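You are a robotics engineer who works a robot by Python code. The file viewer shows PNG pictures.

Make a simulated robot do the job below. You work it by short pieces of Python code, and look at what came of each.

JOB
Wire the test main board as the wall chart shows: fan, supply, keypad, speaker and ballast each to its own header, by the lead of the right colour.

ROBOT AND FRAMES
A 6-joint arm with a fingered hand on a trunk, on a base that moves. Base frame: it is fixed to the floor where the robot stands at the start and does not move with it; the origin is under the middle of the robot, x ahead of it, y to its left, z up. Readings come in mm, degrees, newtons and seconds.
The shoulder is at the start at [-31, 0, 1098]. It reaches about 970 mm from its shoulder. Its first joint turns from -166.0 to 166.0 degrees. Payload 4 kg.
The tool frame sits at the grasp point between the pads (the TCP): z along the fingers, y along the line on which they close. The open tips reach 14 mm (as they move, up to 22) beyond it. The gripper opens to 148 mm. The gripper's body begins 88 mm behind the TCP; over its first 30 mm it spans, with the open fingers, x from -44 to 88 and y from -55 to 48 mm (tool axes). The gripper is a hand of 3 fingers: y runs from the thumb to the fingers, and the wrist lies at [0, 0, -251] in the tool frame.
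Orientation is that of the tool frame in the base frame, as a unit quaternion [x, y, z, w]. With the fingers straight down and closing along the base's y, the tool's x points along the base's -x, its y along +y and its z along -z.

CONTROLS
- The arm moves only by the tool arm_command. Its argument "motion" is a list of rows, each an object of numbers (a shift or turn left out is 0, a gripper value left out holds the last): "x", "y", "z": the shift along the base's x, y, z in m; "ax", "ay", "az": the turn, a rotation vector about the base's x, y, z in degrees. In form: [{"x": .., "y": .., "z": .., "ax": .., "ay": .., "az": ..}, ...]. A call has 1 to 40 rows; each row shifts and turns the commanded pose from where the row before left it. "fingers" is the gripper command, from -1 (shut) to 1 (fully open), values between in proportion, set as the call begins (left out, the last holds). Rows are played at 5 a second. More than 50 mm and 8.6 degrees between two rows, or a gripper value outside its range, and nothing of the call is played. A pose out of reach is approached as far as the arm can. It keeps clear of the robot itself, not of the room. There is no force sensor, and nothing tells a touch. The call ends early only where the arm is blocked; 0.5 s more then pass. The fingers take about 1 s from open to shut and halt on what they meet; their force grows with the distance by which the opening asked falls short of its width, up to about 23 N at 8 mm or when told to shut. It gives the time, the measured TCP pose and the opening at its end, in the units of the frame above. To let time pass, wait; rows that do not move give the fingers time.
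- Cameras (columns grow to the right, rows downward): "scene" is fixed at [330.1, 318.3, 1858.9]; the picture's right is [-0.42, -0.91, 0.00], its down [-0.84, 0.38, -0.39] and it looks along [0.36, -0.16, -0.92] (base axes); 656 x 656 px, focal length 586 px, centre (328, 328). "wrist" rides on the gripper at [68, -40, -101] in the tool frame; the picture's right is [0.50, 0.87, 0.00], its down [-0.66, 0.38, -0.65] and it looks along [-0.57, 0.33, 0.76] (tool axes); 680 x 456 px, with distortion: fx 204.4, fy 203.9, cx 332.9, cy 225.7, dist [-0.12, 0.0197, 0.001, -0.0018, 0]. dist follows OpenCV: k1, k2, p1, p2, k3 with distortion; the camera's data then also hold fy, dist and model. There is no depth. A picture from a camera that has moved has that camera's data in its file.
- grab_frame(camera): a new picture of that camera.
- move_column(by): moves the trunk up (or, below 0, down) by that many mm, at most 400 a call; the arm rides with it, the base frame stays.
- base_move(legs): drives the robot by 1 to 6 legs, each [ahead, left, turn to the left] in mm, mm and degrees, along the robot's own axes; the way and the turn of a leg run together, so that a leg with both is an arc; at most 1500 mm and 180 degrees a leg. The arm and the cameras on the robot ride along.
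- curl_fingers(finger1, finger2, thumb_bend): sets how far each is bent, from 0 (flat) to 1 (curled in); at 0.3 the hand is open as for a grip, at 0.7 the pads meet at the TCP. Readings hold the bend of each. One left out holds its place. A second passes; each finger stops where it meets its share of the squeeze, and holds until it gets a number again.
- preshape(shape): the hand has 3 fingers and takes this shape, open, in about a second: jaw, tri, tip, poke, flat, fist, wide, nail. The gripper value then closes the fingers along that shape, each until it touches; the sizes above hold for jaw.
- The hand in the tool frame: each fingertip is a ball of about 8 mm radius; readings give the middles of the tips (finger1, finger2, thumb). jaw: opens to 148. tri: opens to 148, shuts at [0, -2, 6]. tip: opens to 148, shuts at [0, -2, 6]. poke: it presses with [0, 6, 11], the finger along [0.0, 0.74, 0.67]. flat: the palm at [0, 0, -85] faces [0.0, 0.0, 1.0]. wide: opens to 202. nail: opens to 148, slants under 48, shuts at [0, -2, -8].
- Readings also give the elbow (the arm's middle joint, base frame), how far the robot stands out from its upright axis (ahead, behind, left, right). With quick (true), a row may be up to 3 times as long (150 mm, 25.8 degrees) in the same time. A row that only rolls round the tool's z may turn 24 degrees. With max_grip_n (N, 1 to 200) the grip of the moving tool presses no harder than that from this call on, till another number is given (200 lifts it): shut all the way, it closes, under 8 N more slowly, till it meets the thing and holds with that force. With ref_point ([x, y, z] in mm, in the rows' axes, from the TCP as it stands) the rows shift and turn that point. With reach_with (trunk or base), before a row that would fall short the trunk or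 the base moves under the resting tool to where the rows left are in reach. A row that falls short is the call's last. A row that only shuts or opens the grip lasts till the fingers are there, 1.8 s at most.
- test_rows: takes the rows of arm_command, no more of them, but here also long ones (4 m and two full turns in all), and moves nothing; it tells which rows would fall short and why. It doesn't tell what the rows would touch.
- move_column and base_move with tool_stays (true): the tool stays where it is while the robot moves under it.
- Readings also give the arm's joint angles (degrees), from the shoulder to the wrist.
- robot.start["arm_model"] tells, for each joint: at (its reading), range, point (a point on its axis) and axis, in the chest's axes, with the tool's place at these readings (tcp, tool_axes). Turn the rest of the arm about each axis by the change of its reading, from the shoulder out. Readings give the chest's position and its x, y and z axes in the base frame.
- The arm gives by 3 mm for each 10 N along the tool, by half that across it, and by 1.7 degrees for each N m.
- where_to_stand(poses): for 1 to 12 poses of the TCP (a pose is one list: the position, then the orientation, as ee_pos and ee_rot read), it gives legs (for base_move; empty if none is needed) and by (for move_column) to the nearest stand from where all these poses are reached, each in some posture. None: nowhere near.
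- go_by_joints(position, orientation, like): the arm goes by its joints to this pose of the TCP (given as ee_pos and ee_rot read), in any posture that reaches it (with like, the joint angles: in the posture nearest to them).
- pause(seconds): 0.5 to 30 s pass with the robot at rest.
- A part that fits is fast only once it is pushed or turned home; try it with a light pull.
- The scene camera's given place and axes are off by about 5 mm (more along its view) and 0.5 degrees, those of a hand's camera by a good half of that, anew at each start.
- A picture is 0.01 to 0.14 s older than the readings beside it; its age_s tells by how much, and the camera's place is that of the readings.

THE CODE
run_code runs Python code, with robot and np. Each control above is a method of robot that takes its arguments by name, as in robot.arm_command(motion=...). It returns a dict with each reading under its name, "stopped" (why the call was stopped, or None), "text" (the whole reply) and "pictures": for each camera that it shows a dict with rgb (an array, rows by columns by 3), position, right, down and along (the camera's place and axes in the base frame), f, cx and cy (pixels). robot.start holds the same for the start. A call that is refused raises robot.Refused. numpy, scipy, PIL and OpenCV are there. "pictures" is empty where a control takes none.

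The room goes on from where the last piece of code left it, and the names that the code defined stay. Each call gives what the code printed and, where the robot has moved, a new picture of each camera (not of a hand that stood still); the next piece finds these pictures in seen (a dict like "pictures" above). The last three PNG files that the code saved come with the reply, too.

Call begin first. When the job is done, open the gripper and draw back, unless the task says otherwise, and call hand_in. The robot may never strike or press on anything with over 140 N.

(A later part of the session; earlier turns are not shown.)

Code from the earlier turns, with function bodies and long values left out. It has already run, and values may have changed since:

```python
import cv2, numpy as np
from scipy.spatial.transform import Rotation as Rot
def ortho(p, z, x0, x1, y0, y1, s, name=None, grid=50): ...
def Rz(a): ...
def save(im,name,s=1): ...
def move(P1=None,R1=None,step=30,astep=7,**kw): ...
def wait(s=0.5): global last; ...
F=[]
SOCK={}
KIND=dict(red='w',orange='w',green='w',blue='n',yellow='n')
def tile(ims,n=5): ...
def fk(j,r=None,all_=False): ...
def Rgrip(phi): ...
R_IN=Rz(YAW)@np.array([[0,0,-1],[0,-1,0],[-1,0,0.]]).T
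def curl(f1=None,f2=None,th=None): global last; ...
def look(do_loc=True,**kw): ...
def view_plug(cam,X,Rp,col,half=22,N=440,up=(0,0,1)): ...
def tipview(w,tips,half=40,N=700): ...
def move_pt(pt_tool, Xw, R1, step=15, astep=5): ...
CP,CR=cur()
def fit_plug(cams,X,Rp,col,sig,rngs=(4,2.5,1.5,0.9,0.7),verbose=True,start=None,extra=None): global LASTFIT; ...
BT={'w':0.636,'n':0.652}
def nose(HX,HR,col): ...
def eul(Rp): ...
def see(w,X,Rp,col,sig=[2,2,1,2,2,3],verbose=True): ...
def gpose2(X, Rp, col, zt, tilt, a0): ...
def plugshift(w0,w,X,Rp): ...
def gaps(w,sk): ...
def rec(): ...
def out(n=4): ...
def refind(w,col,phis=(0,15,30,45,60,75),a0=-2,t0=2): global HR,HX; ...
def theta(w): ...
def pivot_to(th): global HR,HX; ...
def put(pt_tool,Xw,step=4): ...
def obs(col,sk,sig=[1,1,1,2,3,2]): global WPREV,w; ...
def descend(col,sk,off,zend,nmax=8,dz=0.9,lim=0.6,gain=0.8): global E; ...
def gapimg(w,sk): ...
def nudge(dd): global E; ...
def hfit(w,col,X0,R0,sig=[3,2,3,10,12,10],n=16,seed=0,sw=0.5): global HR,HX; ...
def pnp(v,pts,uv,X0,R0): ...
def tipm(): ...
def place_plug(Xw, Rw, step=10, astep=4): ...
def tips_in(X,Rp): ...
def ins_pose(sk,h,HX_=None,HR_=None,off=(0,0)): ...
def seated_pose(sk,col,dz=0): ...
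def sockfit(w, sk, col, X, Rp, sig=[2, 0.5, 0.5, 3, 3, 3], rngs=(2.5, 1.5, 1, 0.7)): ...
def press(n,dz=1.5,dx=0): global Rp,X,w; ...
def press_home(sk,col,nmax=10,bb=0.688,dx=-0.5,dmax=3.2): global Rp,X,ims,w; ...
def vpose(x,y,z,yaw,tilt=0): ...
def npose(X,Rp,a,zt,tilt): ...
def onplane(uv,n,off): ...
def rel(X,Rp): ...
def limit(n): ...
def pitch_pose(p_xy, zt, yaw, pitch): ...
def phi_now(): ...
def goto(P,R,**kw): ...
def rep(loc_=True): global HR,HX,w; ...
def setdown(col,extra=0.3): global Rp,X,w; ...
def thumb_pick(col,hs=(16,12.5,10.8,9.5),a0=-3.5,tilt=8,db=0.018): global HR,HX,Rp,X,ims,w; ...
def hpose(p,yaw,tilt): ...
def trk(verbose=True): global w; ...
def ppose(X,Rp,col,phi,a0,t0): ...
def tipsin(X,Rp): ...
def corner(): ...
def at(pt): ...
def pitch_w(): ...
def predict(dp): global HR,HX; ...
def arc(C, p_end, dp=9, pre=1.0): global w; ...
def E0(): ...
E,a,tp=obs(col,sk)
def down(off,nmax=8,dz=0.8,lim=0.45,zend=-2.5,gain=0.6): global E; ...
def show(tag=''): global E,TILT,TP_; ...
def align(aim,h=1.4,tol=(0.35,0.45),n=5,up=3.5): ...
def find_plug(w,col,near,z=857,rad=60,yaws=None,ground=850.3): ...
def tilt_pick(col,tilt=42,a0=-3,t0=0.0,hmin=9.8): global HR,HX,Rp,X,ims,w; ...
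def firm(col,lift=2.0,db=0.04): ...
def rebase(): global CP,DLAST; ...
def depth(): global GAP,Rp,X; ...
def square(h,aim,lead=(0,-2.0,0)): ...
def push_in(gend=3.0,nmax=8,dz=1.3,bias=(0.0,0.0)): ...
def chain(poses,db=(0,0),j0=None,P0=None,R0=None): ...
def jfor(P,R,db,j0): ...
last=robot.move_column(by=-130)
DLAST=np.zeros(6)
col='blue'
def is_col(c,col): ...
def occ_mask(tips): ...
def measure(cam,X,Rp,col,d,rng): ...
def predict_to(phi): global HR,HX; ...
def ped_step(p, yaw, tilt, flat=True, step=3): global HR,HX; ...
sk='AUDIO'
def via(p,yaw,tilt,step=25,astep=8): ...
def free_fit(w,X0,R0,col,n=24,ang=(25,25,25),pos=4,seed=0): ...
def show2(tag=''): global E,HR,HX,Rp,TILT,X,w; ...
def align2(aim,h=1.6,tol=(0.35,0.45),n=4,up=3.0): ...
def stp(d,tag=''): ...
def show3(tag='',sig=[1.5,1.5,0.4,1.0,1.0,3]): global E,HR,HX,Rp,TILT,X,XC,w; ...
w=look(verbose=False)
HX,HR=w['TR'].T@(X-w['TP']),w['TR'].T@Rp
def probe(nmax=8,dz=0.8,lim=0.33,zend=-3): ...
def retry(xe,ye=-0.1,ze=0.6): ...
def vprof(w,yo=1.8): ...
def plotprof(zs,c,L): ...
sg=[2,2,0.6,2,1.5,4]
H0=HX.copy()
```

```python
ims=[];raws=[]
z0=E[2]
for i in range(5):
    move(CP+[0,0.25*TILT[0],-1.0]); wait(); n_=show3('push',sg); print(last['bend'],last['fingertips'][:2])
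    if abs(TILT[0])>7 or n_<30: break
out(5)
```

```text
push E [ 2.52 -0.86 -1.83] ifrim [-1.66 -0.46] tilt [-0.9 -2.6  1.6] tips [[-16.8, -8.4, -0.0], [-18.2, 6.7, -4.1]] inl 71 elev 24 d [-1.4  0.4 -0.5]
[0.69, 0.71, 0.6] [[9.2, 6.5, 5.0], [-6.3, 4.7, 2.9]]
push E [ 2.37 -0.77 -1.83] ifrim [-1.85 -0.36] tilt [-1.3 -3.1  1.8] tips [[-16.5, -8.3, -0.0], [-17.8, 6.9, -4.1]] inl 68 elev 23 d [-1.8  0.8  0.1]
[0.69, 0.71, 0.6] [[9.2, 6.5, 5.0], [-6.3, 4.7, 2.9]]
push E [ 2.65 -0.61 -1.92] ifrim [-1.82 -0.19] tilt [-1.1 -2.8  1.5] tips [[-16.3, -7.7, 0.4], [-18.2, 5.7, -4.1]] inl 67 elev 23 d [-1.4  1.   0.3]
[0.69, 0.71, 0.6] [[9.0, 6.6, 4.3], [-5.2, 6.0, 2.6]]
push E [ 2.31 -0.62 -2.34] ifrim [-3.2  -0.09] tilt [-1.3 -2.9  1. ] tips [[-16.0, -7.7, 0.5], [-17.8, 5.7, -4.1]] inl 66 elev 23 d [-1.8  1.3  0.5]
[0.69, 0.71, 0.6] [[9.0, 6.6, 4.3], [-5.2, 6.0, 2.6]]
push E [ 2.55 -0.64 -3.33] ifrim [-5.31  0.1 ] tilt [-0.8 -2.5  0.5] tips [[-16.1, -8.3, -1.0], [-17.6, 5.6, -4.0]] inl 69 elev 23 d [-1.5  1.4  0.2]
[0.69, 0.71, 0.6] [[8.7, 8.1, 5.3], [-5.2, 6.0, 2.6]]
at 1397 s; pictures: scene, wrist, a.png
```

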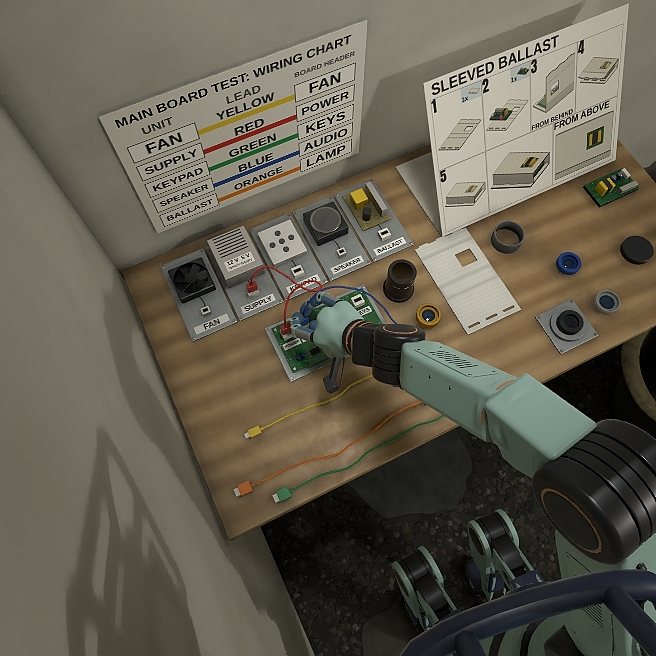

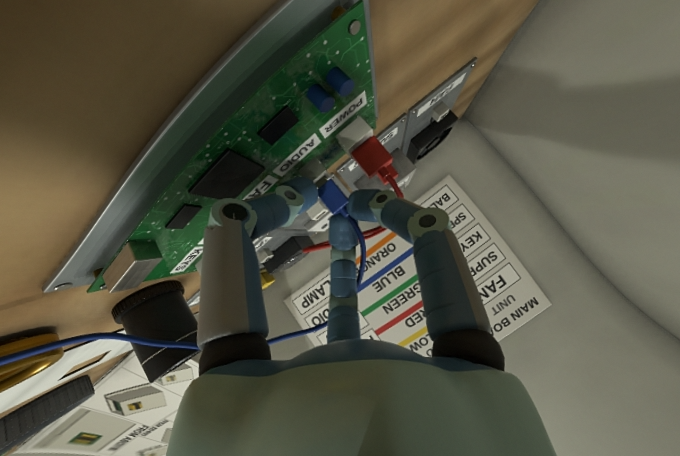

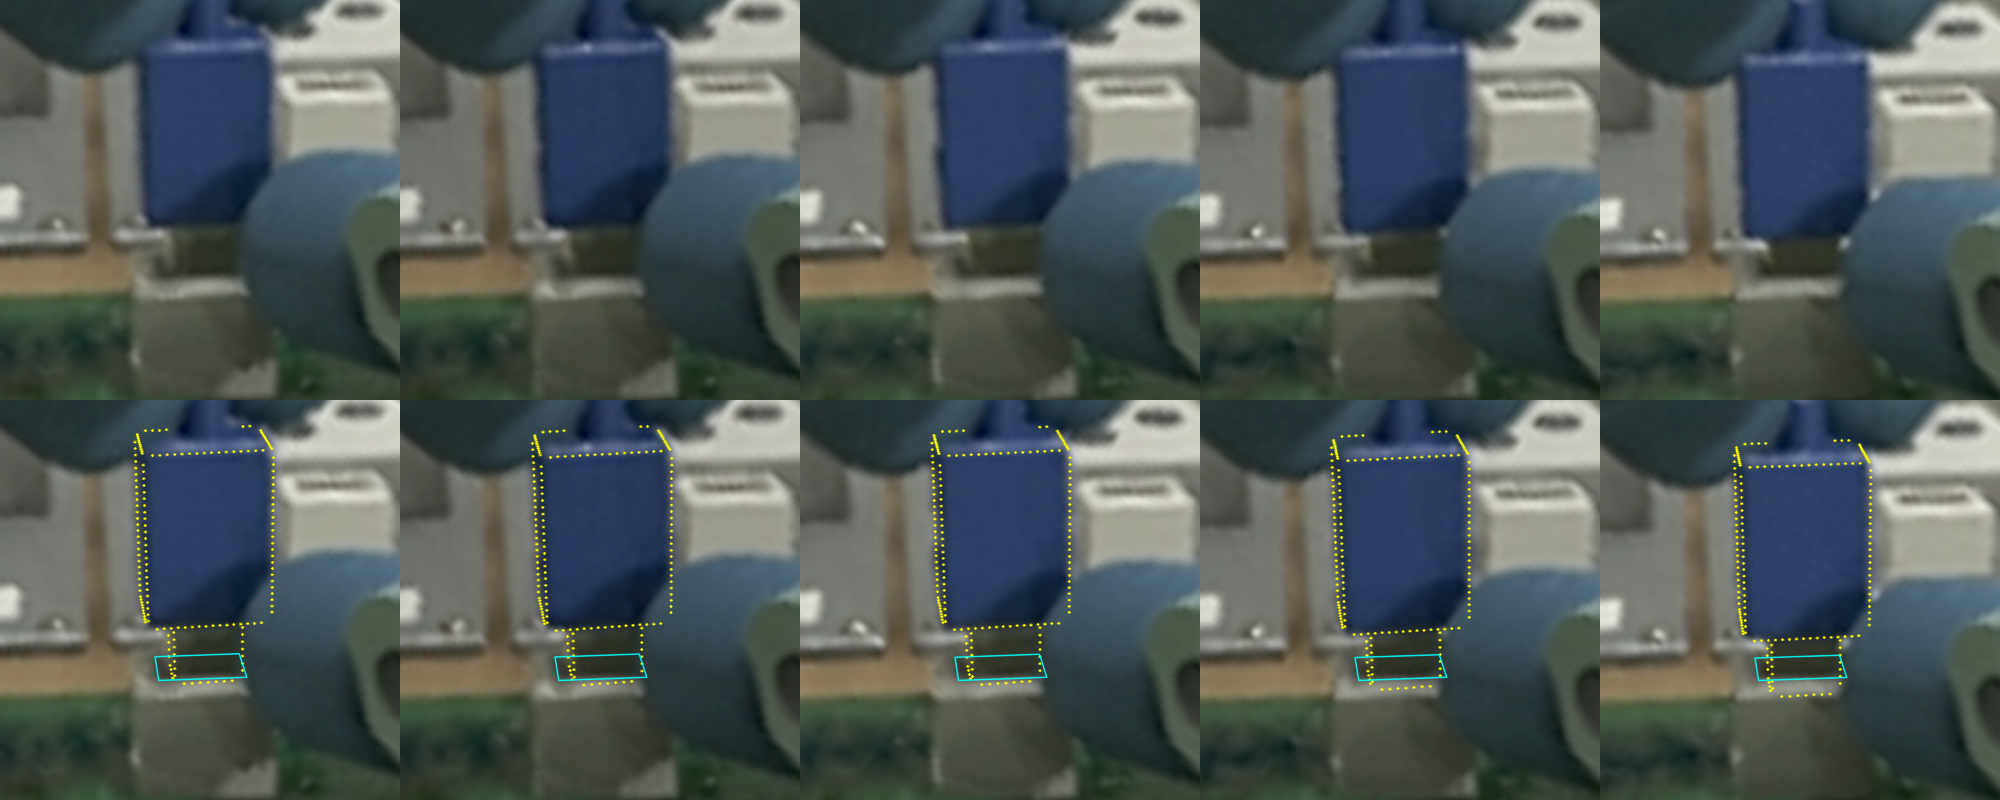

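```python
ims=[];raws=[]
for i in range(8):
    move(CP+[0,0.25*TILT[0],-1.2]); wait(); n_=show3('push',sg)
    if abs(TILT[0])>8 or n_<30 or w['d'][2]>2.0: break
print(last['bend'],last['fingertips'][:2])
save(tile(raws,4),'a.png')
```

```text
push E [ 2.22 -0.51 -3.38] ifrim [-5.81  0.19] tilt [ 0.8 -3.  -0.1] tips [[-15.6, -8.4, -0.9], [-17.5, 5.5, -4.1]] inl 71 elev 23 d [-2.1  0.9  1.1]
push E [ 2.31 -0.41 -3.69] ifrim [-6.57  0.42] tilt [-1.  -3.5 -0.1] tips [[-15.3, -8.3, -0.9], [-16.7, 5.6, -4.2]] inl 70 elev 22 d [-2.2  1.7  1.5]
push E [ 3.34 -0.73 -3.91] ifrim [-6.22  0.14] tilt [-0.9 -3.3  0.1] tips [[-15.1, -9.2, -1.3], [-15.8, 5.8, -4.1]] inl 63 elev 22 d [-1.   1.4  1.6]
push E [ 2.69 -0.49 -6.23] ifrim [-12.48   0.78] tilt [ 0.7 -3.3 -0.3] tips [[-15.1, -9.3, -1.1], [-15.4, 6.2, -5.6]] inl 65 elev 22 d [-1.8  1.   0.7]
push E [ 2.17 -0.57 -7.65] ifrim [-16.19   0.98] tilt [ 0.9 -1.8 -0.3] tips [[-15.4, -9.4, -0.9], [-15.8, 6.2, -5.4]] inl 68 elev 23 d [-1.6  0.7  0.8]
push E [ 1.63 -0.49 -7.68] ifrim [-16.74   1.05] tilt [ 1.  -0.8 -0.3] tips [[-15.4, -9.4, -0.9], [-16.0, 6.1, -5.4]] inl 70 elev 23 d [-1.6  0.5  2. ]
[0.68, 0.71, 0.6] [[9.5, 9.2, 5.4], [-6.3, 6.0, 4.1]]
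at 1403 s; pictures: scene, wrist, a.png
```

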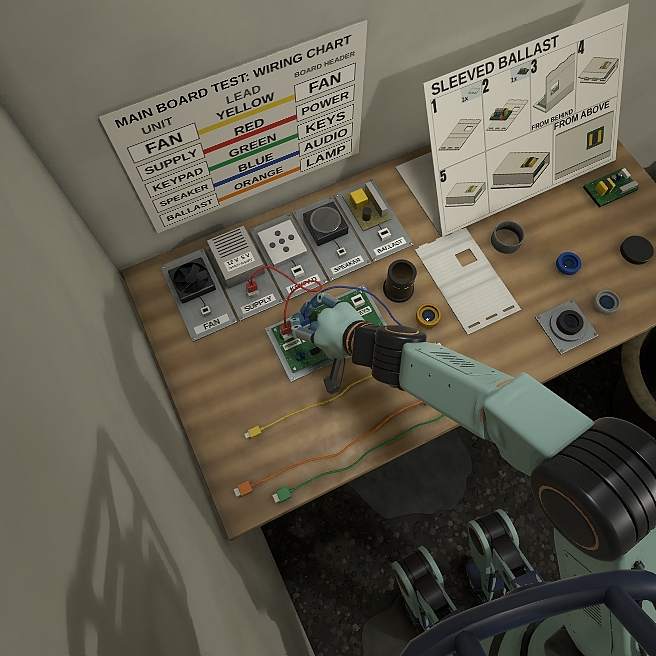

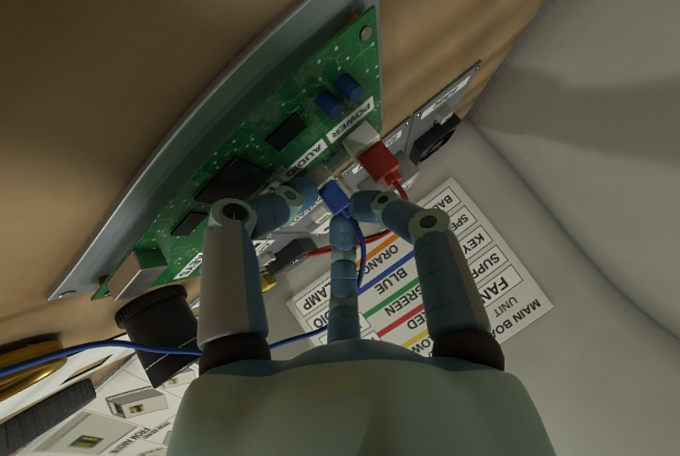

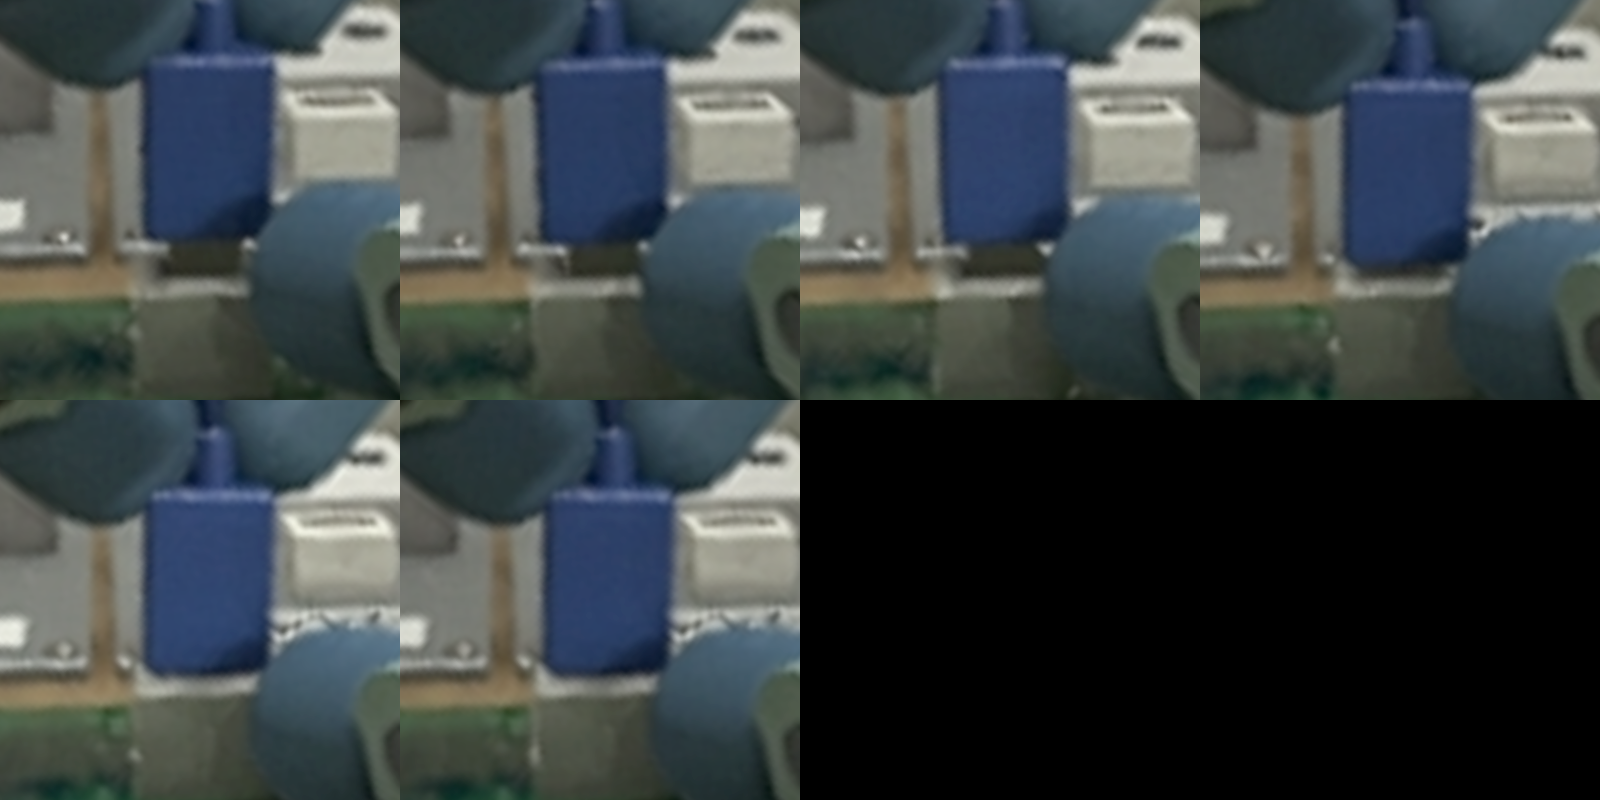

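```python
ims=[];raws=[]
move(CP+[0,0,4.5],step=2.5); wait(); show3('unload',sg)
move(CP+[0,0,2.0]); wait(); show3('pull',sg)
move(CP+[0,0,1.0]); wait(); show3('pull',sg)
move(CP+[0,0,-1.5]); curl(0.64,0.64,0.6); wait(); show3('open',[3,3,1,3,3,5])
out(4)
```

```text
unload E [ 2.24 -0.46 -6.61] ifrim [-13.42   0.86] tilt [ 1.7 -0.9 -0.6] tips [[-14.6, -7.6, 0.4], [-16.6, 6.5, -4.5]] inl 53 elev 23 d [-1.1  0.4 -1. ]
pull E [ 2.7  -0.51 -8.22] ifrim [-15.69   1.04] tilt [ 1.8 -0.5 -0. ] tips [[-16.2, -9.3, 1.0], [-18.4, 6.9, -3.1]] inl 72 elev 24 d [-0.2  0.4 -1.6]
pull E [ 2.55 -0.65 -8.23] ifrim [-15.55   0.93] tilt [ 1.6 -0.4  0.4] tips [[-16.3, -7.9, 0.4], [-18.7, 6.8, -3.9]] inl 70 elev 24 d [ 0.   0.5 -1.7]
open E [ 1.87 -0.45 -7.76] ifrim [-15.62   1.04] tilt [ 1.8 -1.3  0.2] tips [[-17.8, -15.5, 0.7], [-20.8, 12.7, -14.2]] inl 76 elev 24 d [-0.2  0.4 -1.5]
at 1409 s; pictures: scene, wrist, a.png
```

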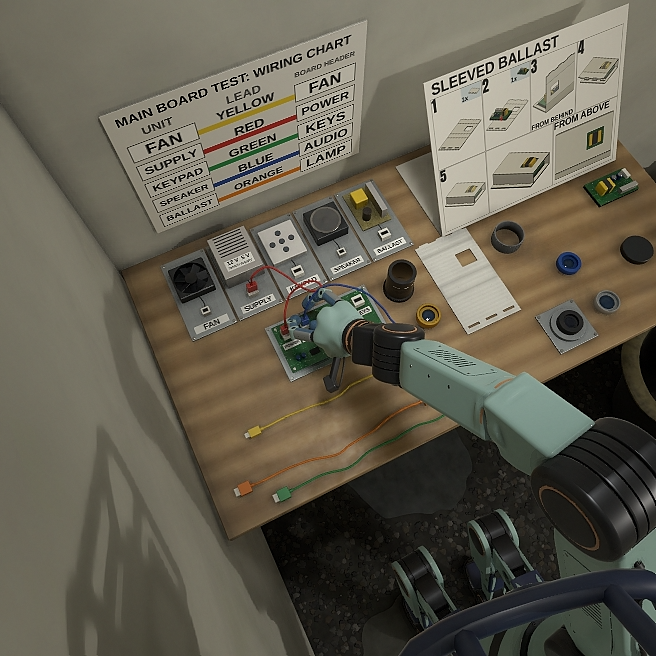

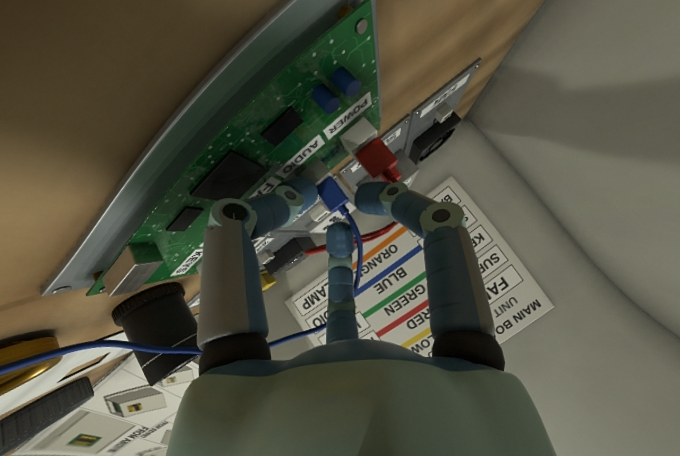

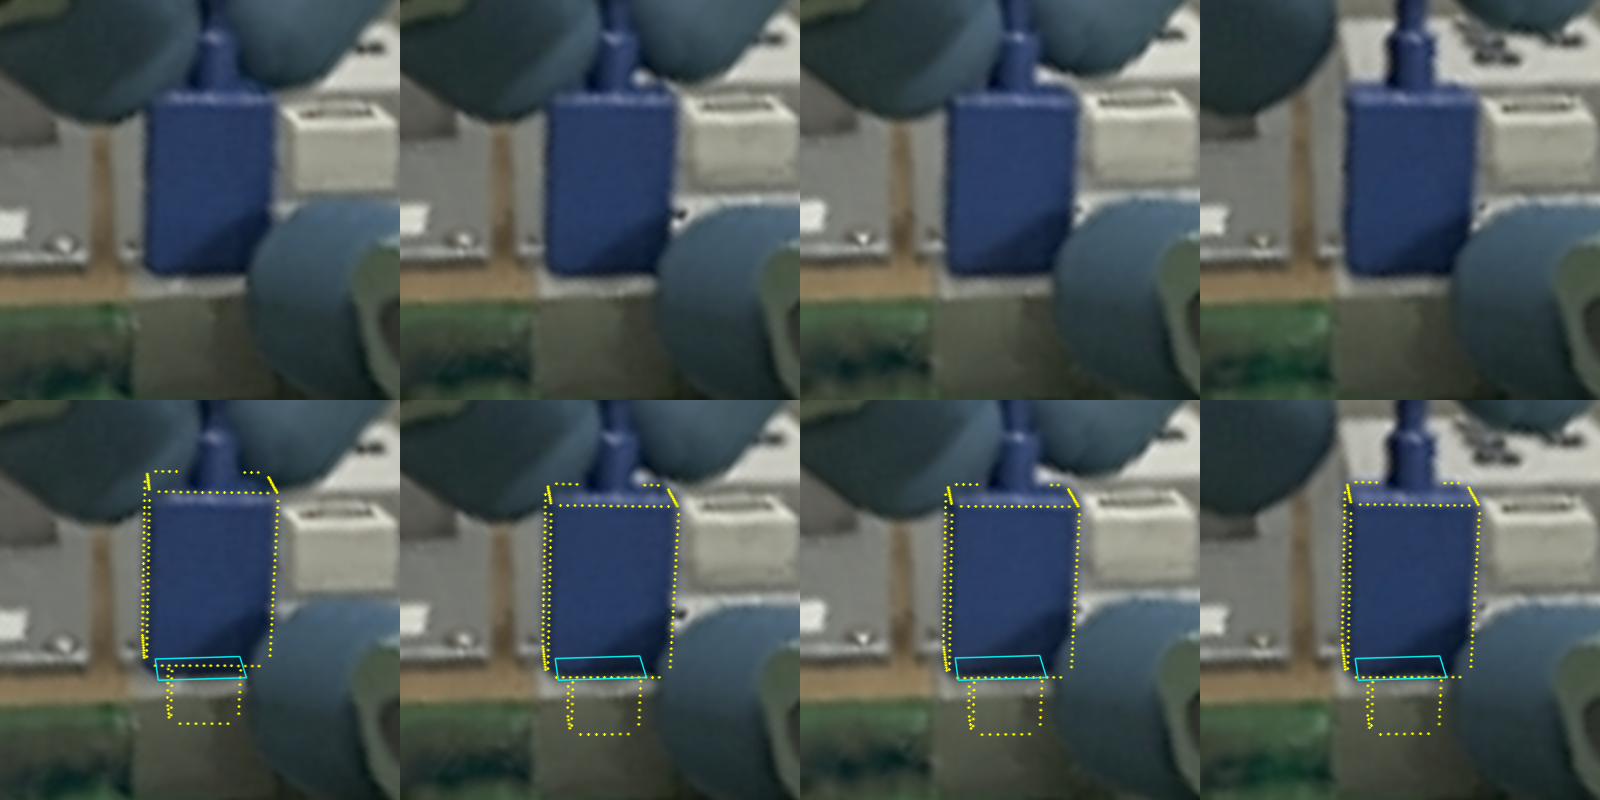

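```python
move(CP+[-12,0,10],step=8); move(CP+[-20,0,22],step=12); wait()
goto(*hpose([690,200,935],175,-30),step=15,astep=5); wait(); w=look(skip=('sAUDIO',))
X,Rp,gap,a=sockfit(w,sk,col,SOCK[sk]+[0,0,10.4],R_IN,sig=[2,1,1,4,4,4]); print('gap',gap,a,LASTFIT['inl'])
for f in F:
    if f['name']=='sAUDIO': f['off']=True
save(view_plug(w['cam'],X,Rp,col,30,500),'a.png')
def scene_ortho(z=857,box=(430,950,-150,460),s=1.6):
    sc=robot.grab_frame(camera='scene')['pictures']['scene']; return ortho(sc,z,*box,s)
save(scene_ortho(),'c.png')
```

```text
Traceback (most recent call last):
  File "code131", line 1, in goto
    def goto(P,R,**kw): return move(P-DLAST[:3],R,**kw)
                               ~~~~^^^^^^^^^^^^^^^^^^^^
  File "code12", line 20, in move
    r=cmd(rows_to(CP,CR,P1,R1,step,astep),**kw)
  File "code63", line 28, in cmd
    return _cmd0(rows,test,**kw)
  File "code36", line 10, in cmd
    if 'every row is in reach' not in t: raise RuntimeError(t)
                                         ^^^^^^^^^^^^^^^^^^^^^
RuntimeError: would fall short: row 2, 3, 4, 5, 6, 7, 8 (row 2: the arm can't take that pose from this posture; short by 3.0 mm and 4.0 degrees; another posture of the arm reaches the last pose; with reach_with the robot looks for a place from which the rows are in reach)
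fingertips at the last pose, as now bent (base frame): [[691.0, 215.0, 937.0], [688.0, 183.0, 937.0], [659.0, 202.0, 919.0]]
at 1411 s; pictures: scene, wrist
```

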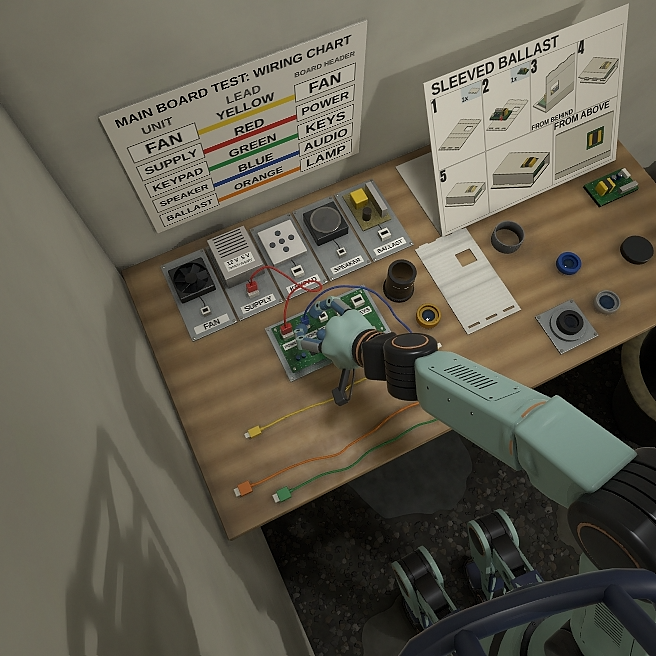

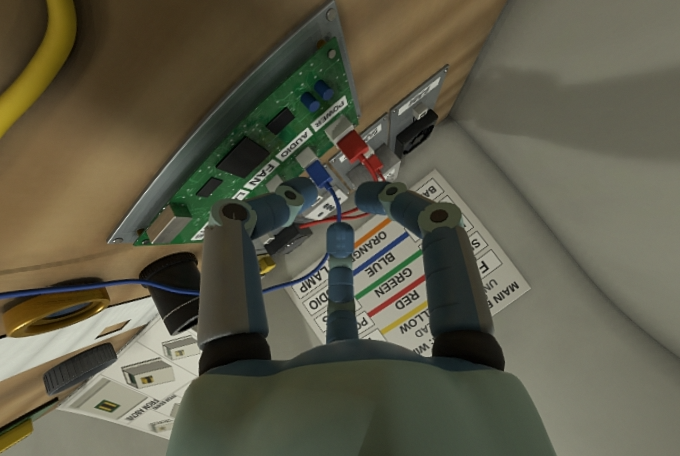

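```python
print(last['joint angles'])
goto(*hpose([685,185,935],212,-18),step=15,astep=4); print(last['joint angles'])
goto(*hpose([690,200,935],175,-25),step=15,astep=5); wait(); w=look(skip=('sAUDIO',)); print(last['joint angles'])
X,Rp,gap,a=sockfit(w,sk,col,SOCK[sk]+[0,0,10.4],R_IN,sig=[2,1,1,4,4,4]); print('gap',gap,a,LASTFIT['inl'])
for f in F:
    if f['name']=='sAUDIO': f['off']=True
save(view_plug(w['cam'],X,Rp,col,30,500),'a.png')
def scene_ortho(z=857,box=(430,950,-150,460),s=1.6):
    sc=robot.grab_frame(camera='scene')['pictures']['scene']; return ortho(sc,z,*box,s)
save(scene_ortho(),'c.png')
```

```text
[-11.2, 8.3, 0.0, 113.5, 107.8, 7.1, -126.3]
Traceback (most recent call last):
  File "code131", line 1, in goto
    def goto(P,R,**kw): return move(P-DLAST[:3],R,**kw)
                               ~~~~^^^^^^^^^^^^^^^^^^^^
  File "code12", line 20, in move
    r=cmd(rows_to(CP,CR,P1,R1,step,astep),**kw)
  File "code63", line 28, in cmd
    return _cmd0(rows,test,**kw)
  File "code36", line 10, in cmd
    if 'every row is in reach' not in t: raise RuntimeError(t)
                                         ^^^^^^^^^^^^^^^^^^^^^
RuntimeError: would fall short: row 1, 2, 3 (row 1: the arm can't take that pose from this posture; short by 2.0 mm and 3.0 degrees; another posture of the arm reaches the last pose; with reach_with the robot looks for a place from which the rows are in reach)
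fingertips at the last pose, as now bent (base frame): [[676.0, 198.0, 937.0], [693.0, 171.0, 936.0], [656.0, 167.0, 925.0]]
at 1411 s; pictures: scene, wrist
```

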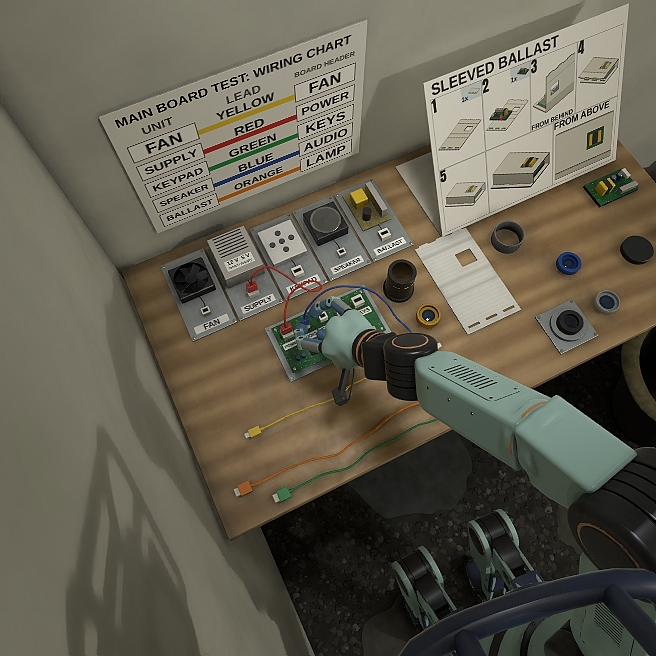

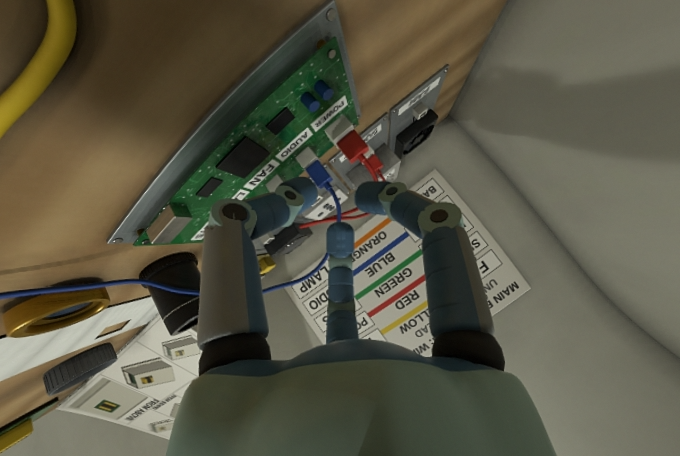

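```python
def jturn(dj,dp=(0,0,0),astep=2):
    j=np.array(last['joint angles'],float); _,R0=fk(j); _,R1=fk(j+np.array(dj,float)); U,_,Vt=np.linalg.svd(R1@R0.T)
    pt=tipm(); move_pt(pt,CP+CR@pt+dp,U@Vt@CR,astep=astep); print(last['joint angles'])
jturn([0,0,0,0,0,12,0],(0,0,6),astep=1.5)
jturn([0,0,0,0,-45,5,45],(0,0,4),astep=2)
goto(*hpose([690,200,935],175,-22),step=15,astep=3); wait(); w=look(skip=('sAUDIO',)); print(last['joint angles'])
X,Rp,gap,a=sockfit(w,sk,col,SOCK[sk]+[0,0,10.4],R_IN,sig=[2,1,1,4,4,4]); print('gap',gap,a,LASTFIT['inl'])
for f in F:
    if f['name']=='sAUDIO': f['off']=True
save(view_plug(w['cam'],X,Rp,col,30,500),'a.png')
def scene_ortho(z=857,box=(430,950,-150,460),s=1.6):
    sc=robot.grab_frame(camera='scene')['pictures']['scene']; return ortho(sc,z,*box,s)
save(scene_ortho(),'c.png')
```

```text
[-4.3, 10.0, 0.0, 114.0, 105.0, 25.4, -127.4]
[-3.2, 14.3, 0.0, 94.7, 44.3, 40.5, -63.3]
loc [-1.44  1.32  0.31  0.39 -0.11  0.1 ] inl 31 / 34 med 0.13
[-21.5, 15.6, 0.0, 88.7, -19.0, 45.7, 37.2]
gap 0.8441396626826183 [ 1.61 -0.23  0.67] 45
at 1420 s; pictures: scene, wrist, a.png, c.png
```

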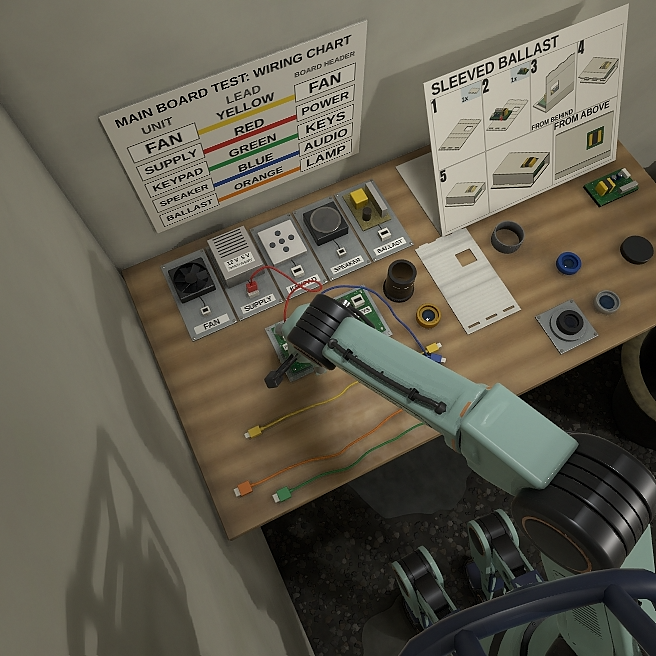

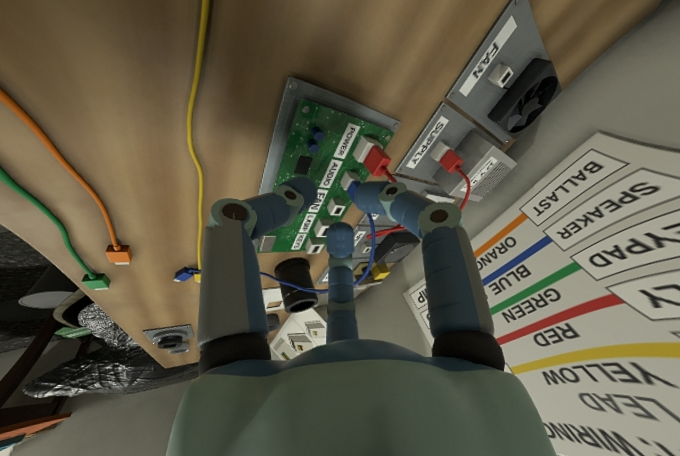

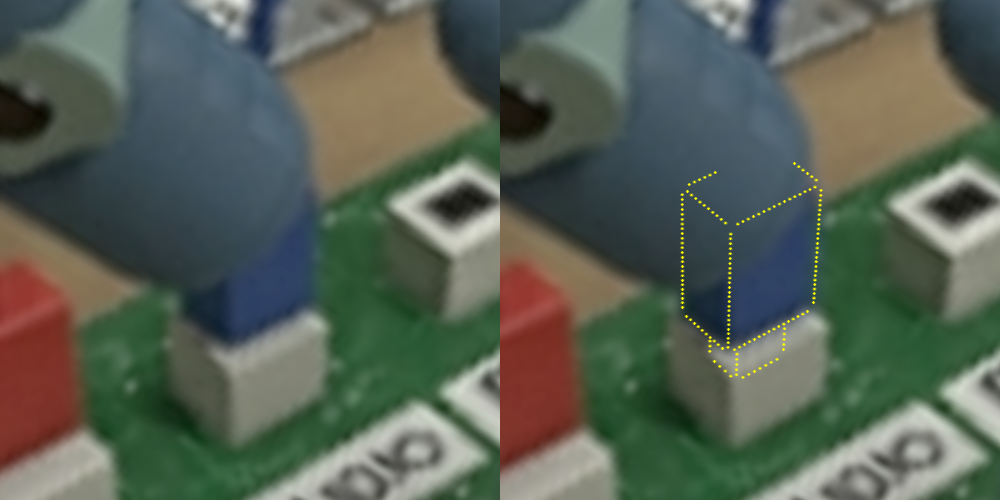

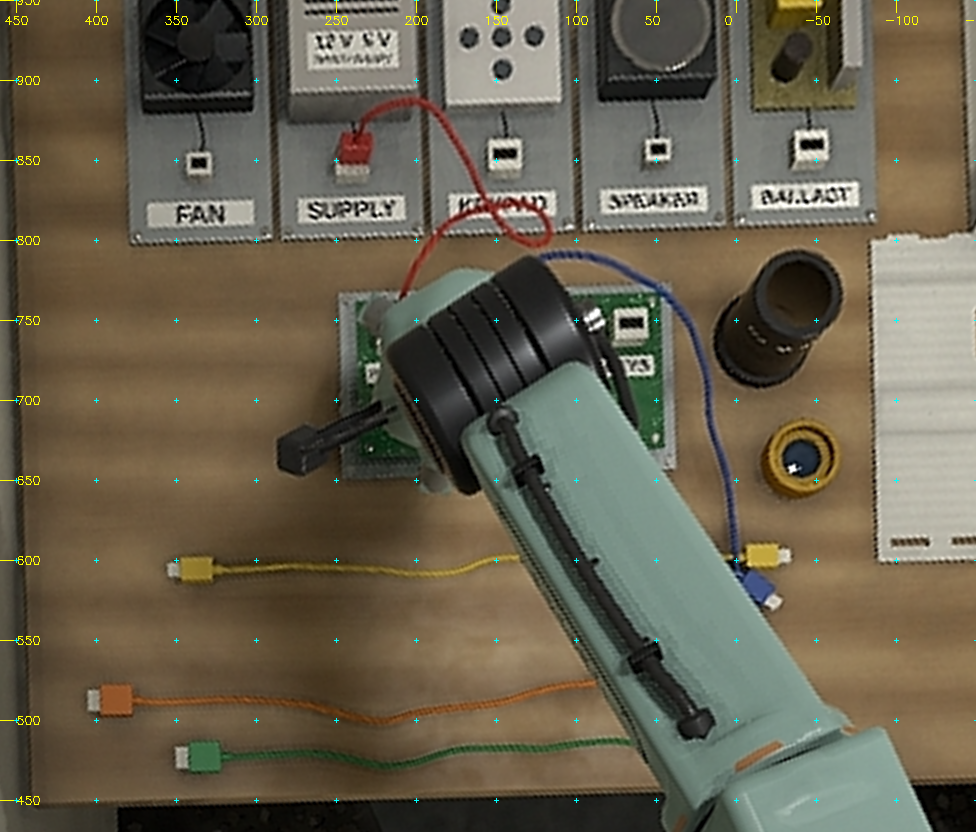

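```python
goto(*hpose([640,150,960],190,0),step=25,astep=5)
goto(*hpose([580,5,895],228,15),step=25,astep=6); wait(); w=look(); print(last['joint angles'])
X,Rp=find_plug(w,'blue',(573,-5),z=857,rad=25,yaws=range(200,270,15))
XY,RY=find_plug(w,'yellow',(592,-4),z=855,rad=25,yaws=[265,275])
save(np.hstack([view_plug(w['cam'],X,Rp,'blue',30,400),view_plug(w['cam'],XY,RY,'yellow',30,400)]),'a.png')
```

```text
no features
[-1.9, 16.5, 0.0, 90.4, -11.4, 72.2, -40.5]
multi [576.5  -2.8 855.5] [-129.5   -1.4    1.8] (80, 90) lowest 850.3
multi [596.2  -5.9 854.9] [-89.2  -0.2  -0. ] (71, 80) lowest 850.1
at 1424 s; pictures: scene, wrist, a.png
```

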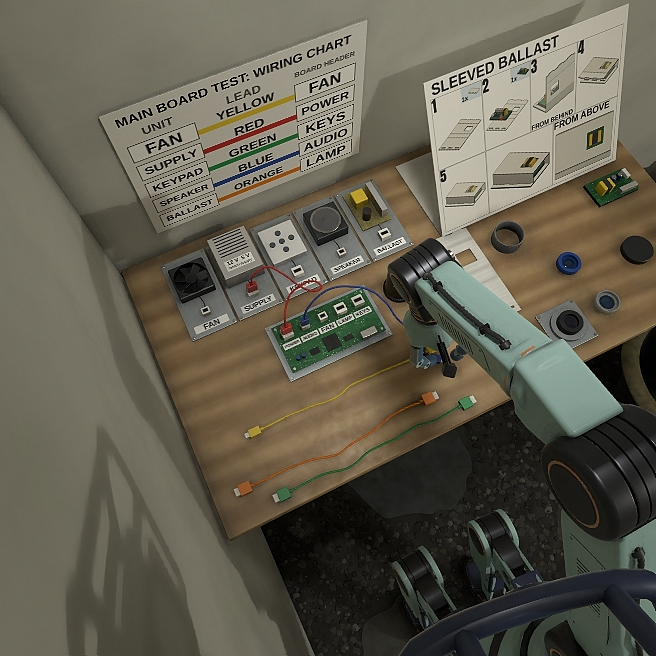

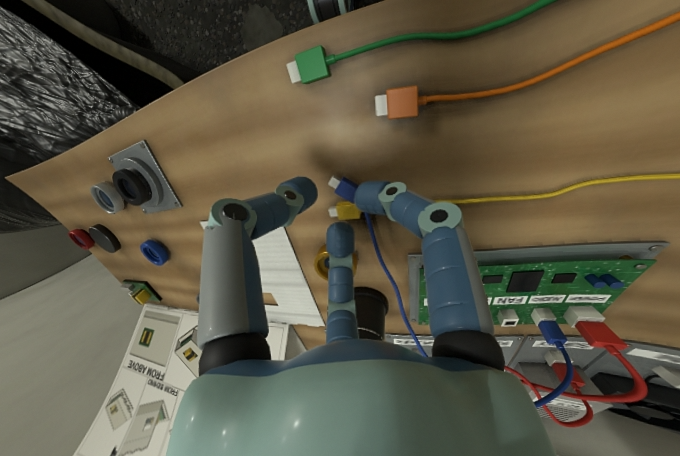

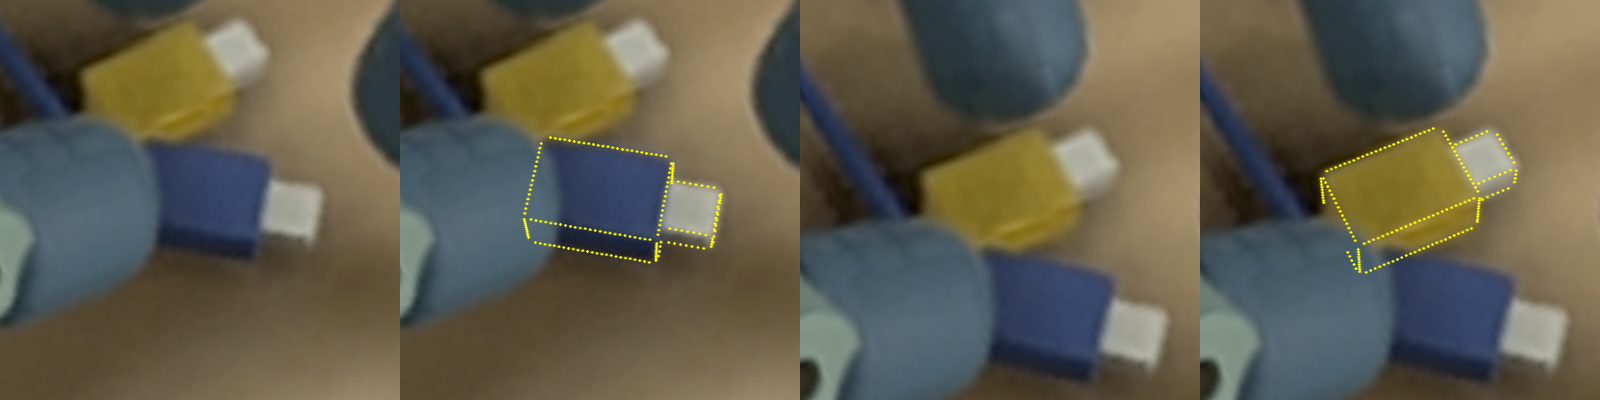

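```python
curl(0.6,0.6,0.6); ims=[]
R1=Rz(230)@Rgrip(0).T; f2=np.array(last['fingertips'][1]); DLAST[2]=-0.5
goto(XY+[0,0,5+8+8]-R1@f2,R1,step=10,astep=5); wait(); w=look(); XY,RY=see(w,XY,RY,'yellow'); ims.append(tipview(w,[],45,400))
put(f2,np.r_[XY[:2],860+8+3]); w=look(); ims.append(tipview(w,[],45,400)); print(CP+CR@f2,last['fingertips'])
move(CP+[0,0,-4.5],step=1.5); wait(); w=look(); ims.append(tipview(w,[],45,400)); print(last['fingertips'],last['ee_pos'],CP.round(1))
save(tile(ims,3),'a.png')
```

```text
no features
  see [596.3  -5.7 855.7] [-89.3  -1.1  -0.7] 73 100
no features
[597.71  -7.14 871.48] [[22.8, 12.6, 5.5], [-22.0, 13.1, 6.3], [-0.5, -26.5, 5.5]]
no features
[[22.8, 12.6, 5.5], [-22.8, 13.4, 6.5], [-0.5, -26.5, 5.5]] [571.8, -3.3, 875.2] [572.4  -3.  873.3]
at 1429 s; pictures: scene, wrist, a.png
```

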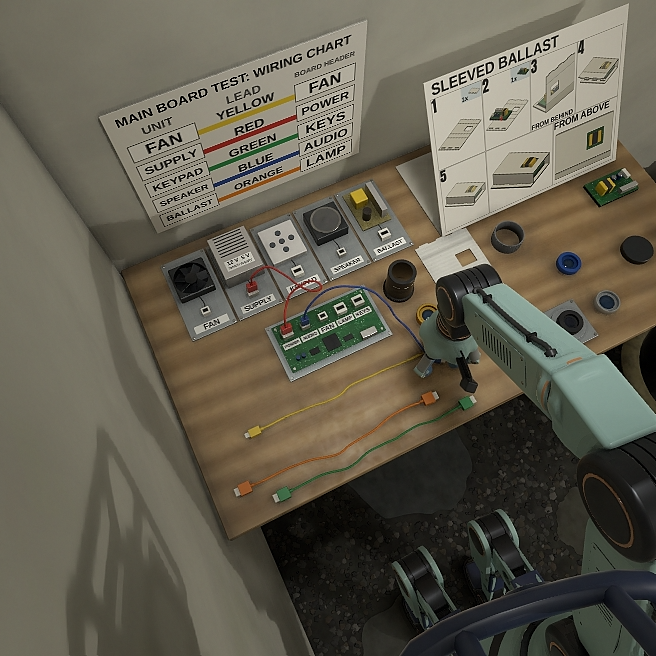

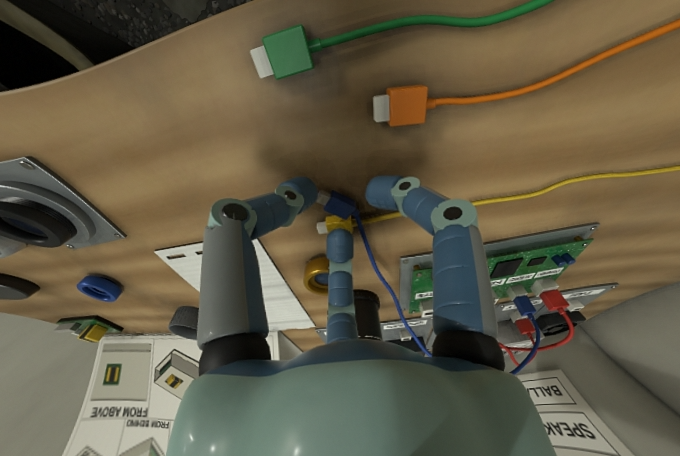

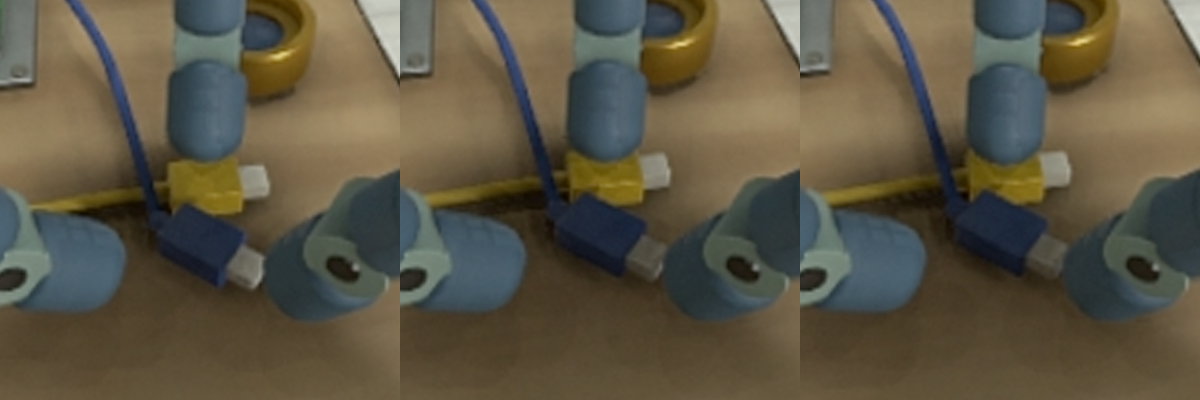

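```python
ims=[]
move(CP+[1,-36,0],step=6); wait(); w=look(); ims.append(tipview(w,[],60,400))
move(CP+[0,0,14],step=5); curl(0.63,0.63,0.6)
goto(*vpose(578,0,885,230,8),step=12); wait(); w=look(); ims.append(tipview(w,[],60,400))
X,Rp=find_plug(w,'blue',(576,-3),z=857,rad=25,yaws=range(200,270,15))
XY,RY=find_plug(w,'yellow',(597,-41),z=855,rad=35,yaws=[255,270,285])
save(np.hstack(ims+[view_plug(w['cam'],X,Rp,'blue',30,400)]),'a.png')
```

```text
no features
no features
multi [575.1 -10.1 855.3] [-129.9    0.     2.4] (89, 109) lowest 850.2
multi [594.6  -9.7 855.2] [-90.7  -3.   -0.1] (84, 101) lowest 849.8
at 1435 s; pictures: scene, wrist, a.png
```

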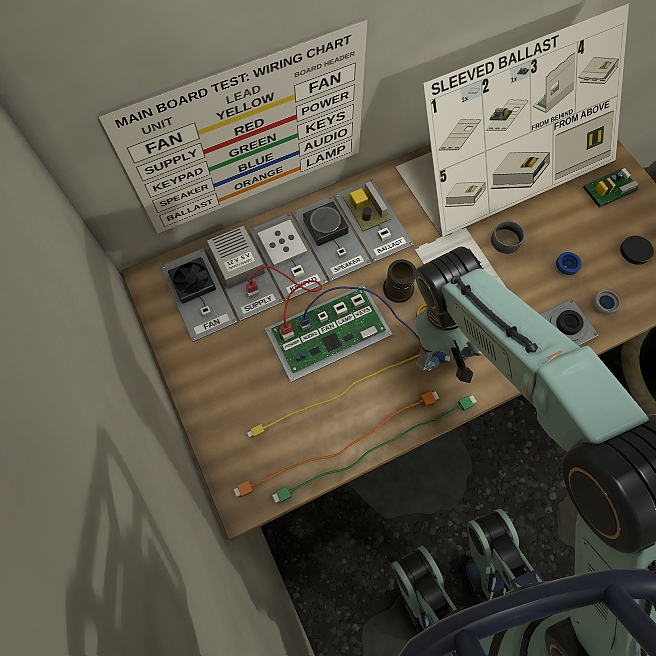

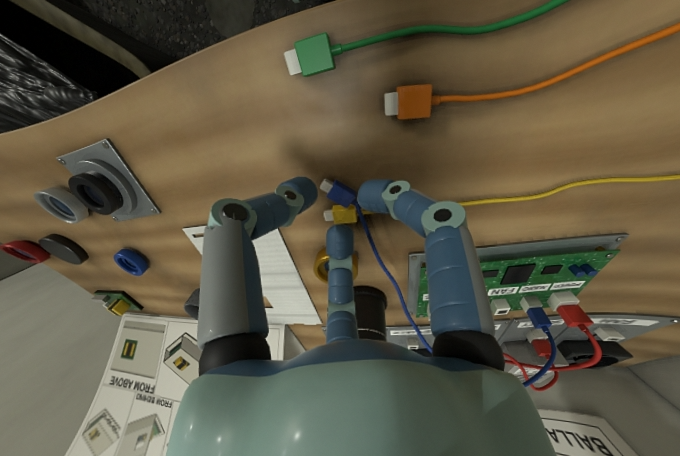

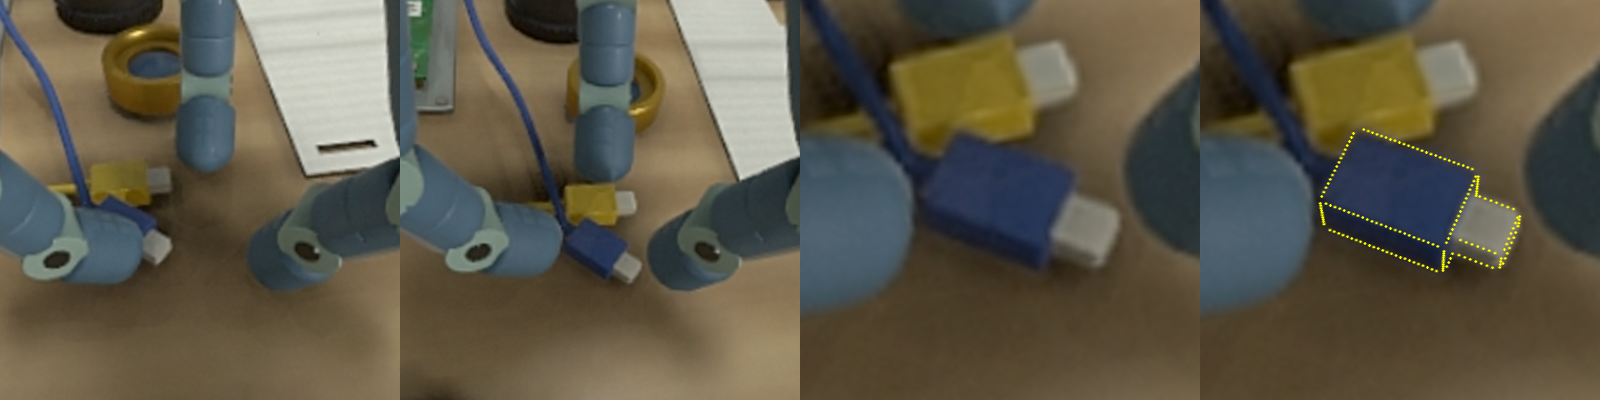

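```python
ims=[]; col='blue'; b=BT['n']; curl(b-0.010,b-0.010,0.6)
def flat_pick(col,a0,tilt=0,hs=(20,13,8.8),db=0.018,w0=0):
    global X,Rp,w,HX,HR
    b=BT[KIND[col]]
    for i,h in enumerate(hs):
        goto(*gpose2(X+Rp@[0,w0,0],Rp,col,850.4+h,tilt,a0),step=5,astep=4); wait(); w=look(verbose=False); ims.append(tipview(w,[],35,400))
        X2,R2=fit_plug(w['cam'],X,Rp,col,[2,2,1,2,2,3],rngs=(2.5,1.5,1,0.7),verbose=False)
        if LASTFIT['inl']>40: X,Rp=X2,R2
        print(h,X.round(1),eul(Rp),LASTFIT['inl'],tipsin(X,Rp),w['nf'],w['d'][:3].round(1))
    HX,HR=w['TR'].T@(X-w['TP']),w['TR'].T@Rp
flat_pick('blue',6.0)
save(tile(ims,3),'a.png')
```

```text
20 [575.1 -10.1 855.3] [-129.9    0.     2.4] 25 [[5.4, -16.1, 15.9], [5.6, 18.2, 15.0]] 0 [-1.4  1.3 -0.5]
13 [576.8 -10.3 855.4] [-129.3    0.2    2.1] 45 [[6.1, -17.9, 8.7], [6.7, 16.4, 8.0]] 0 [-1.4  1.3 -0.5]
8.8 [576.3  -9.4 855.1] [-129.4    0.3    1.2] 48 [[5.7, -15.6, 4.5], [5.9, 18.7, 4.3]] 0 [-1.4  1.3 -0.5]
at 1440 s; pictures: scene, wrist, a.png
```

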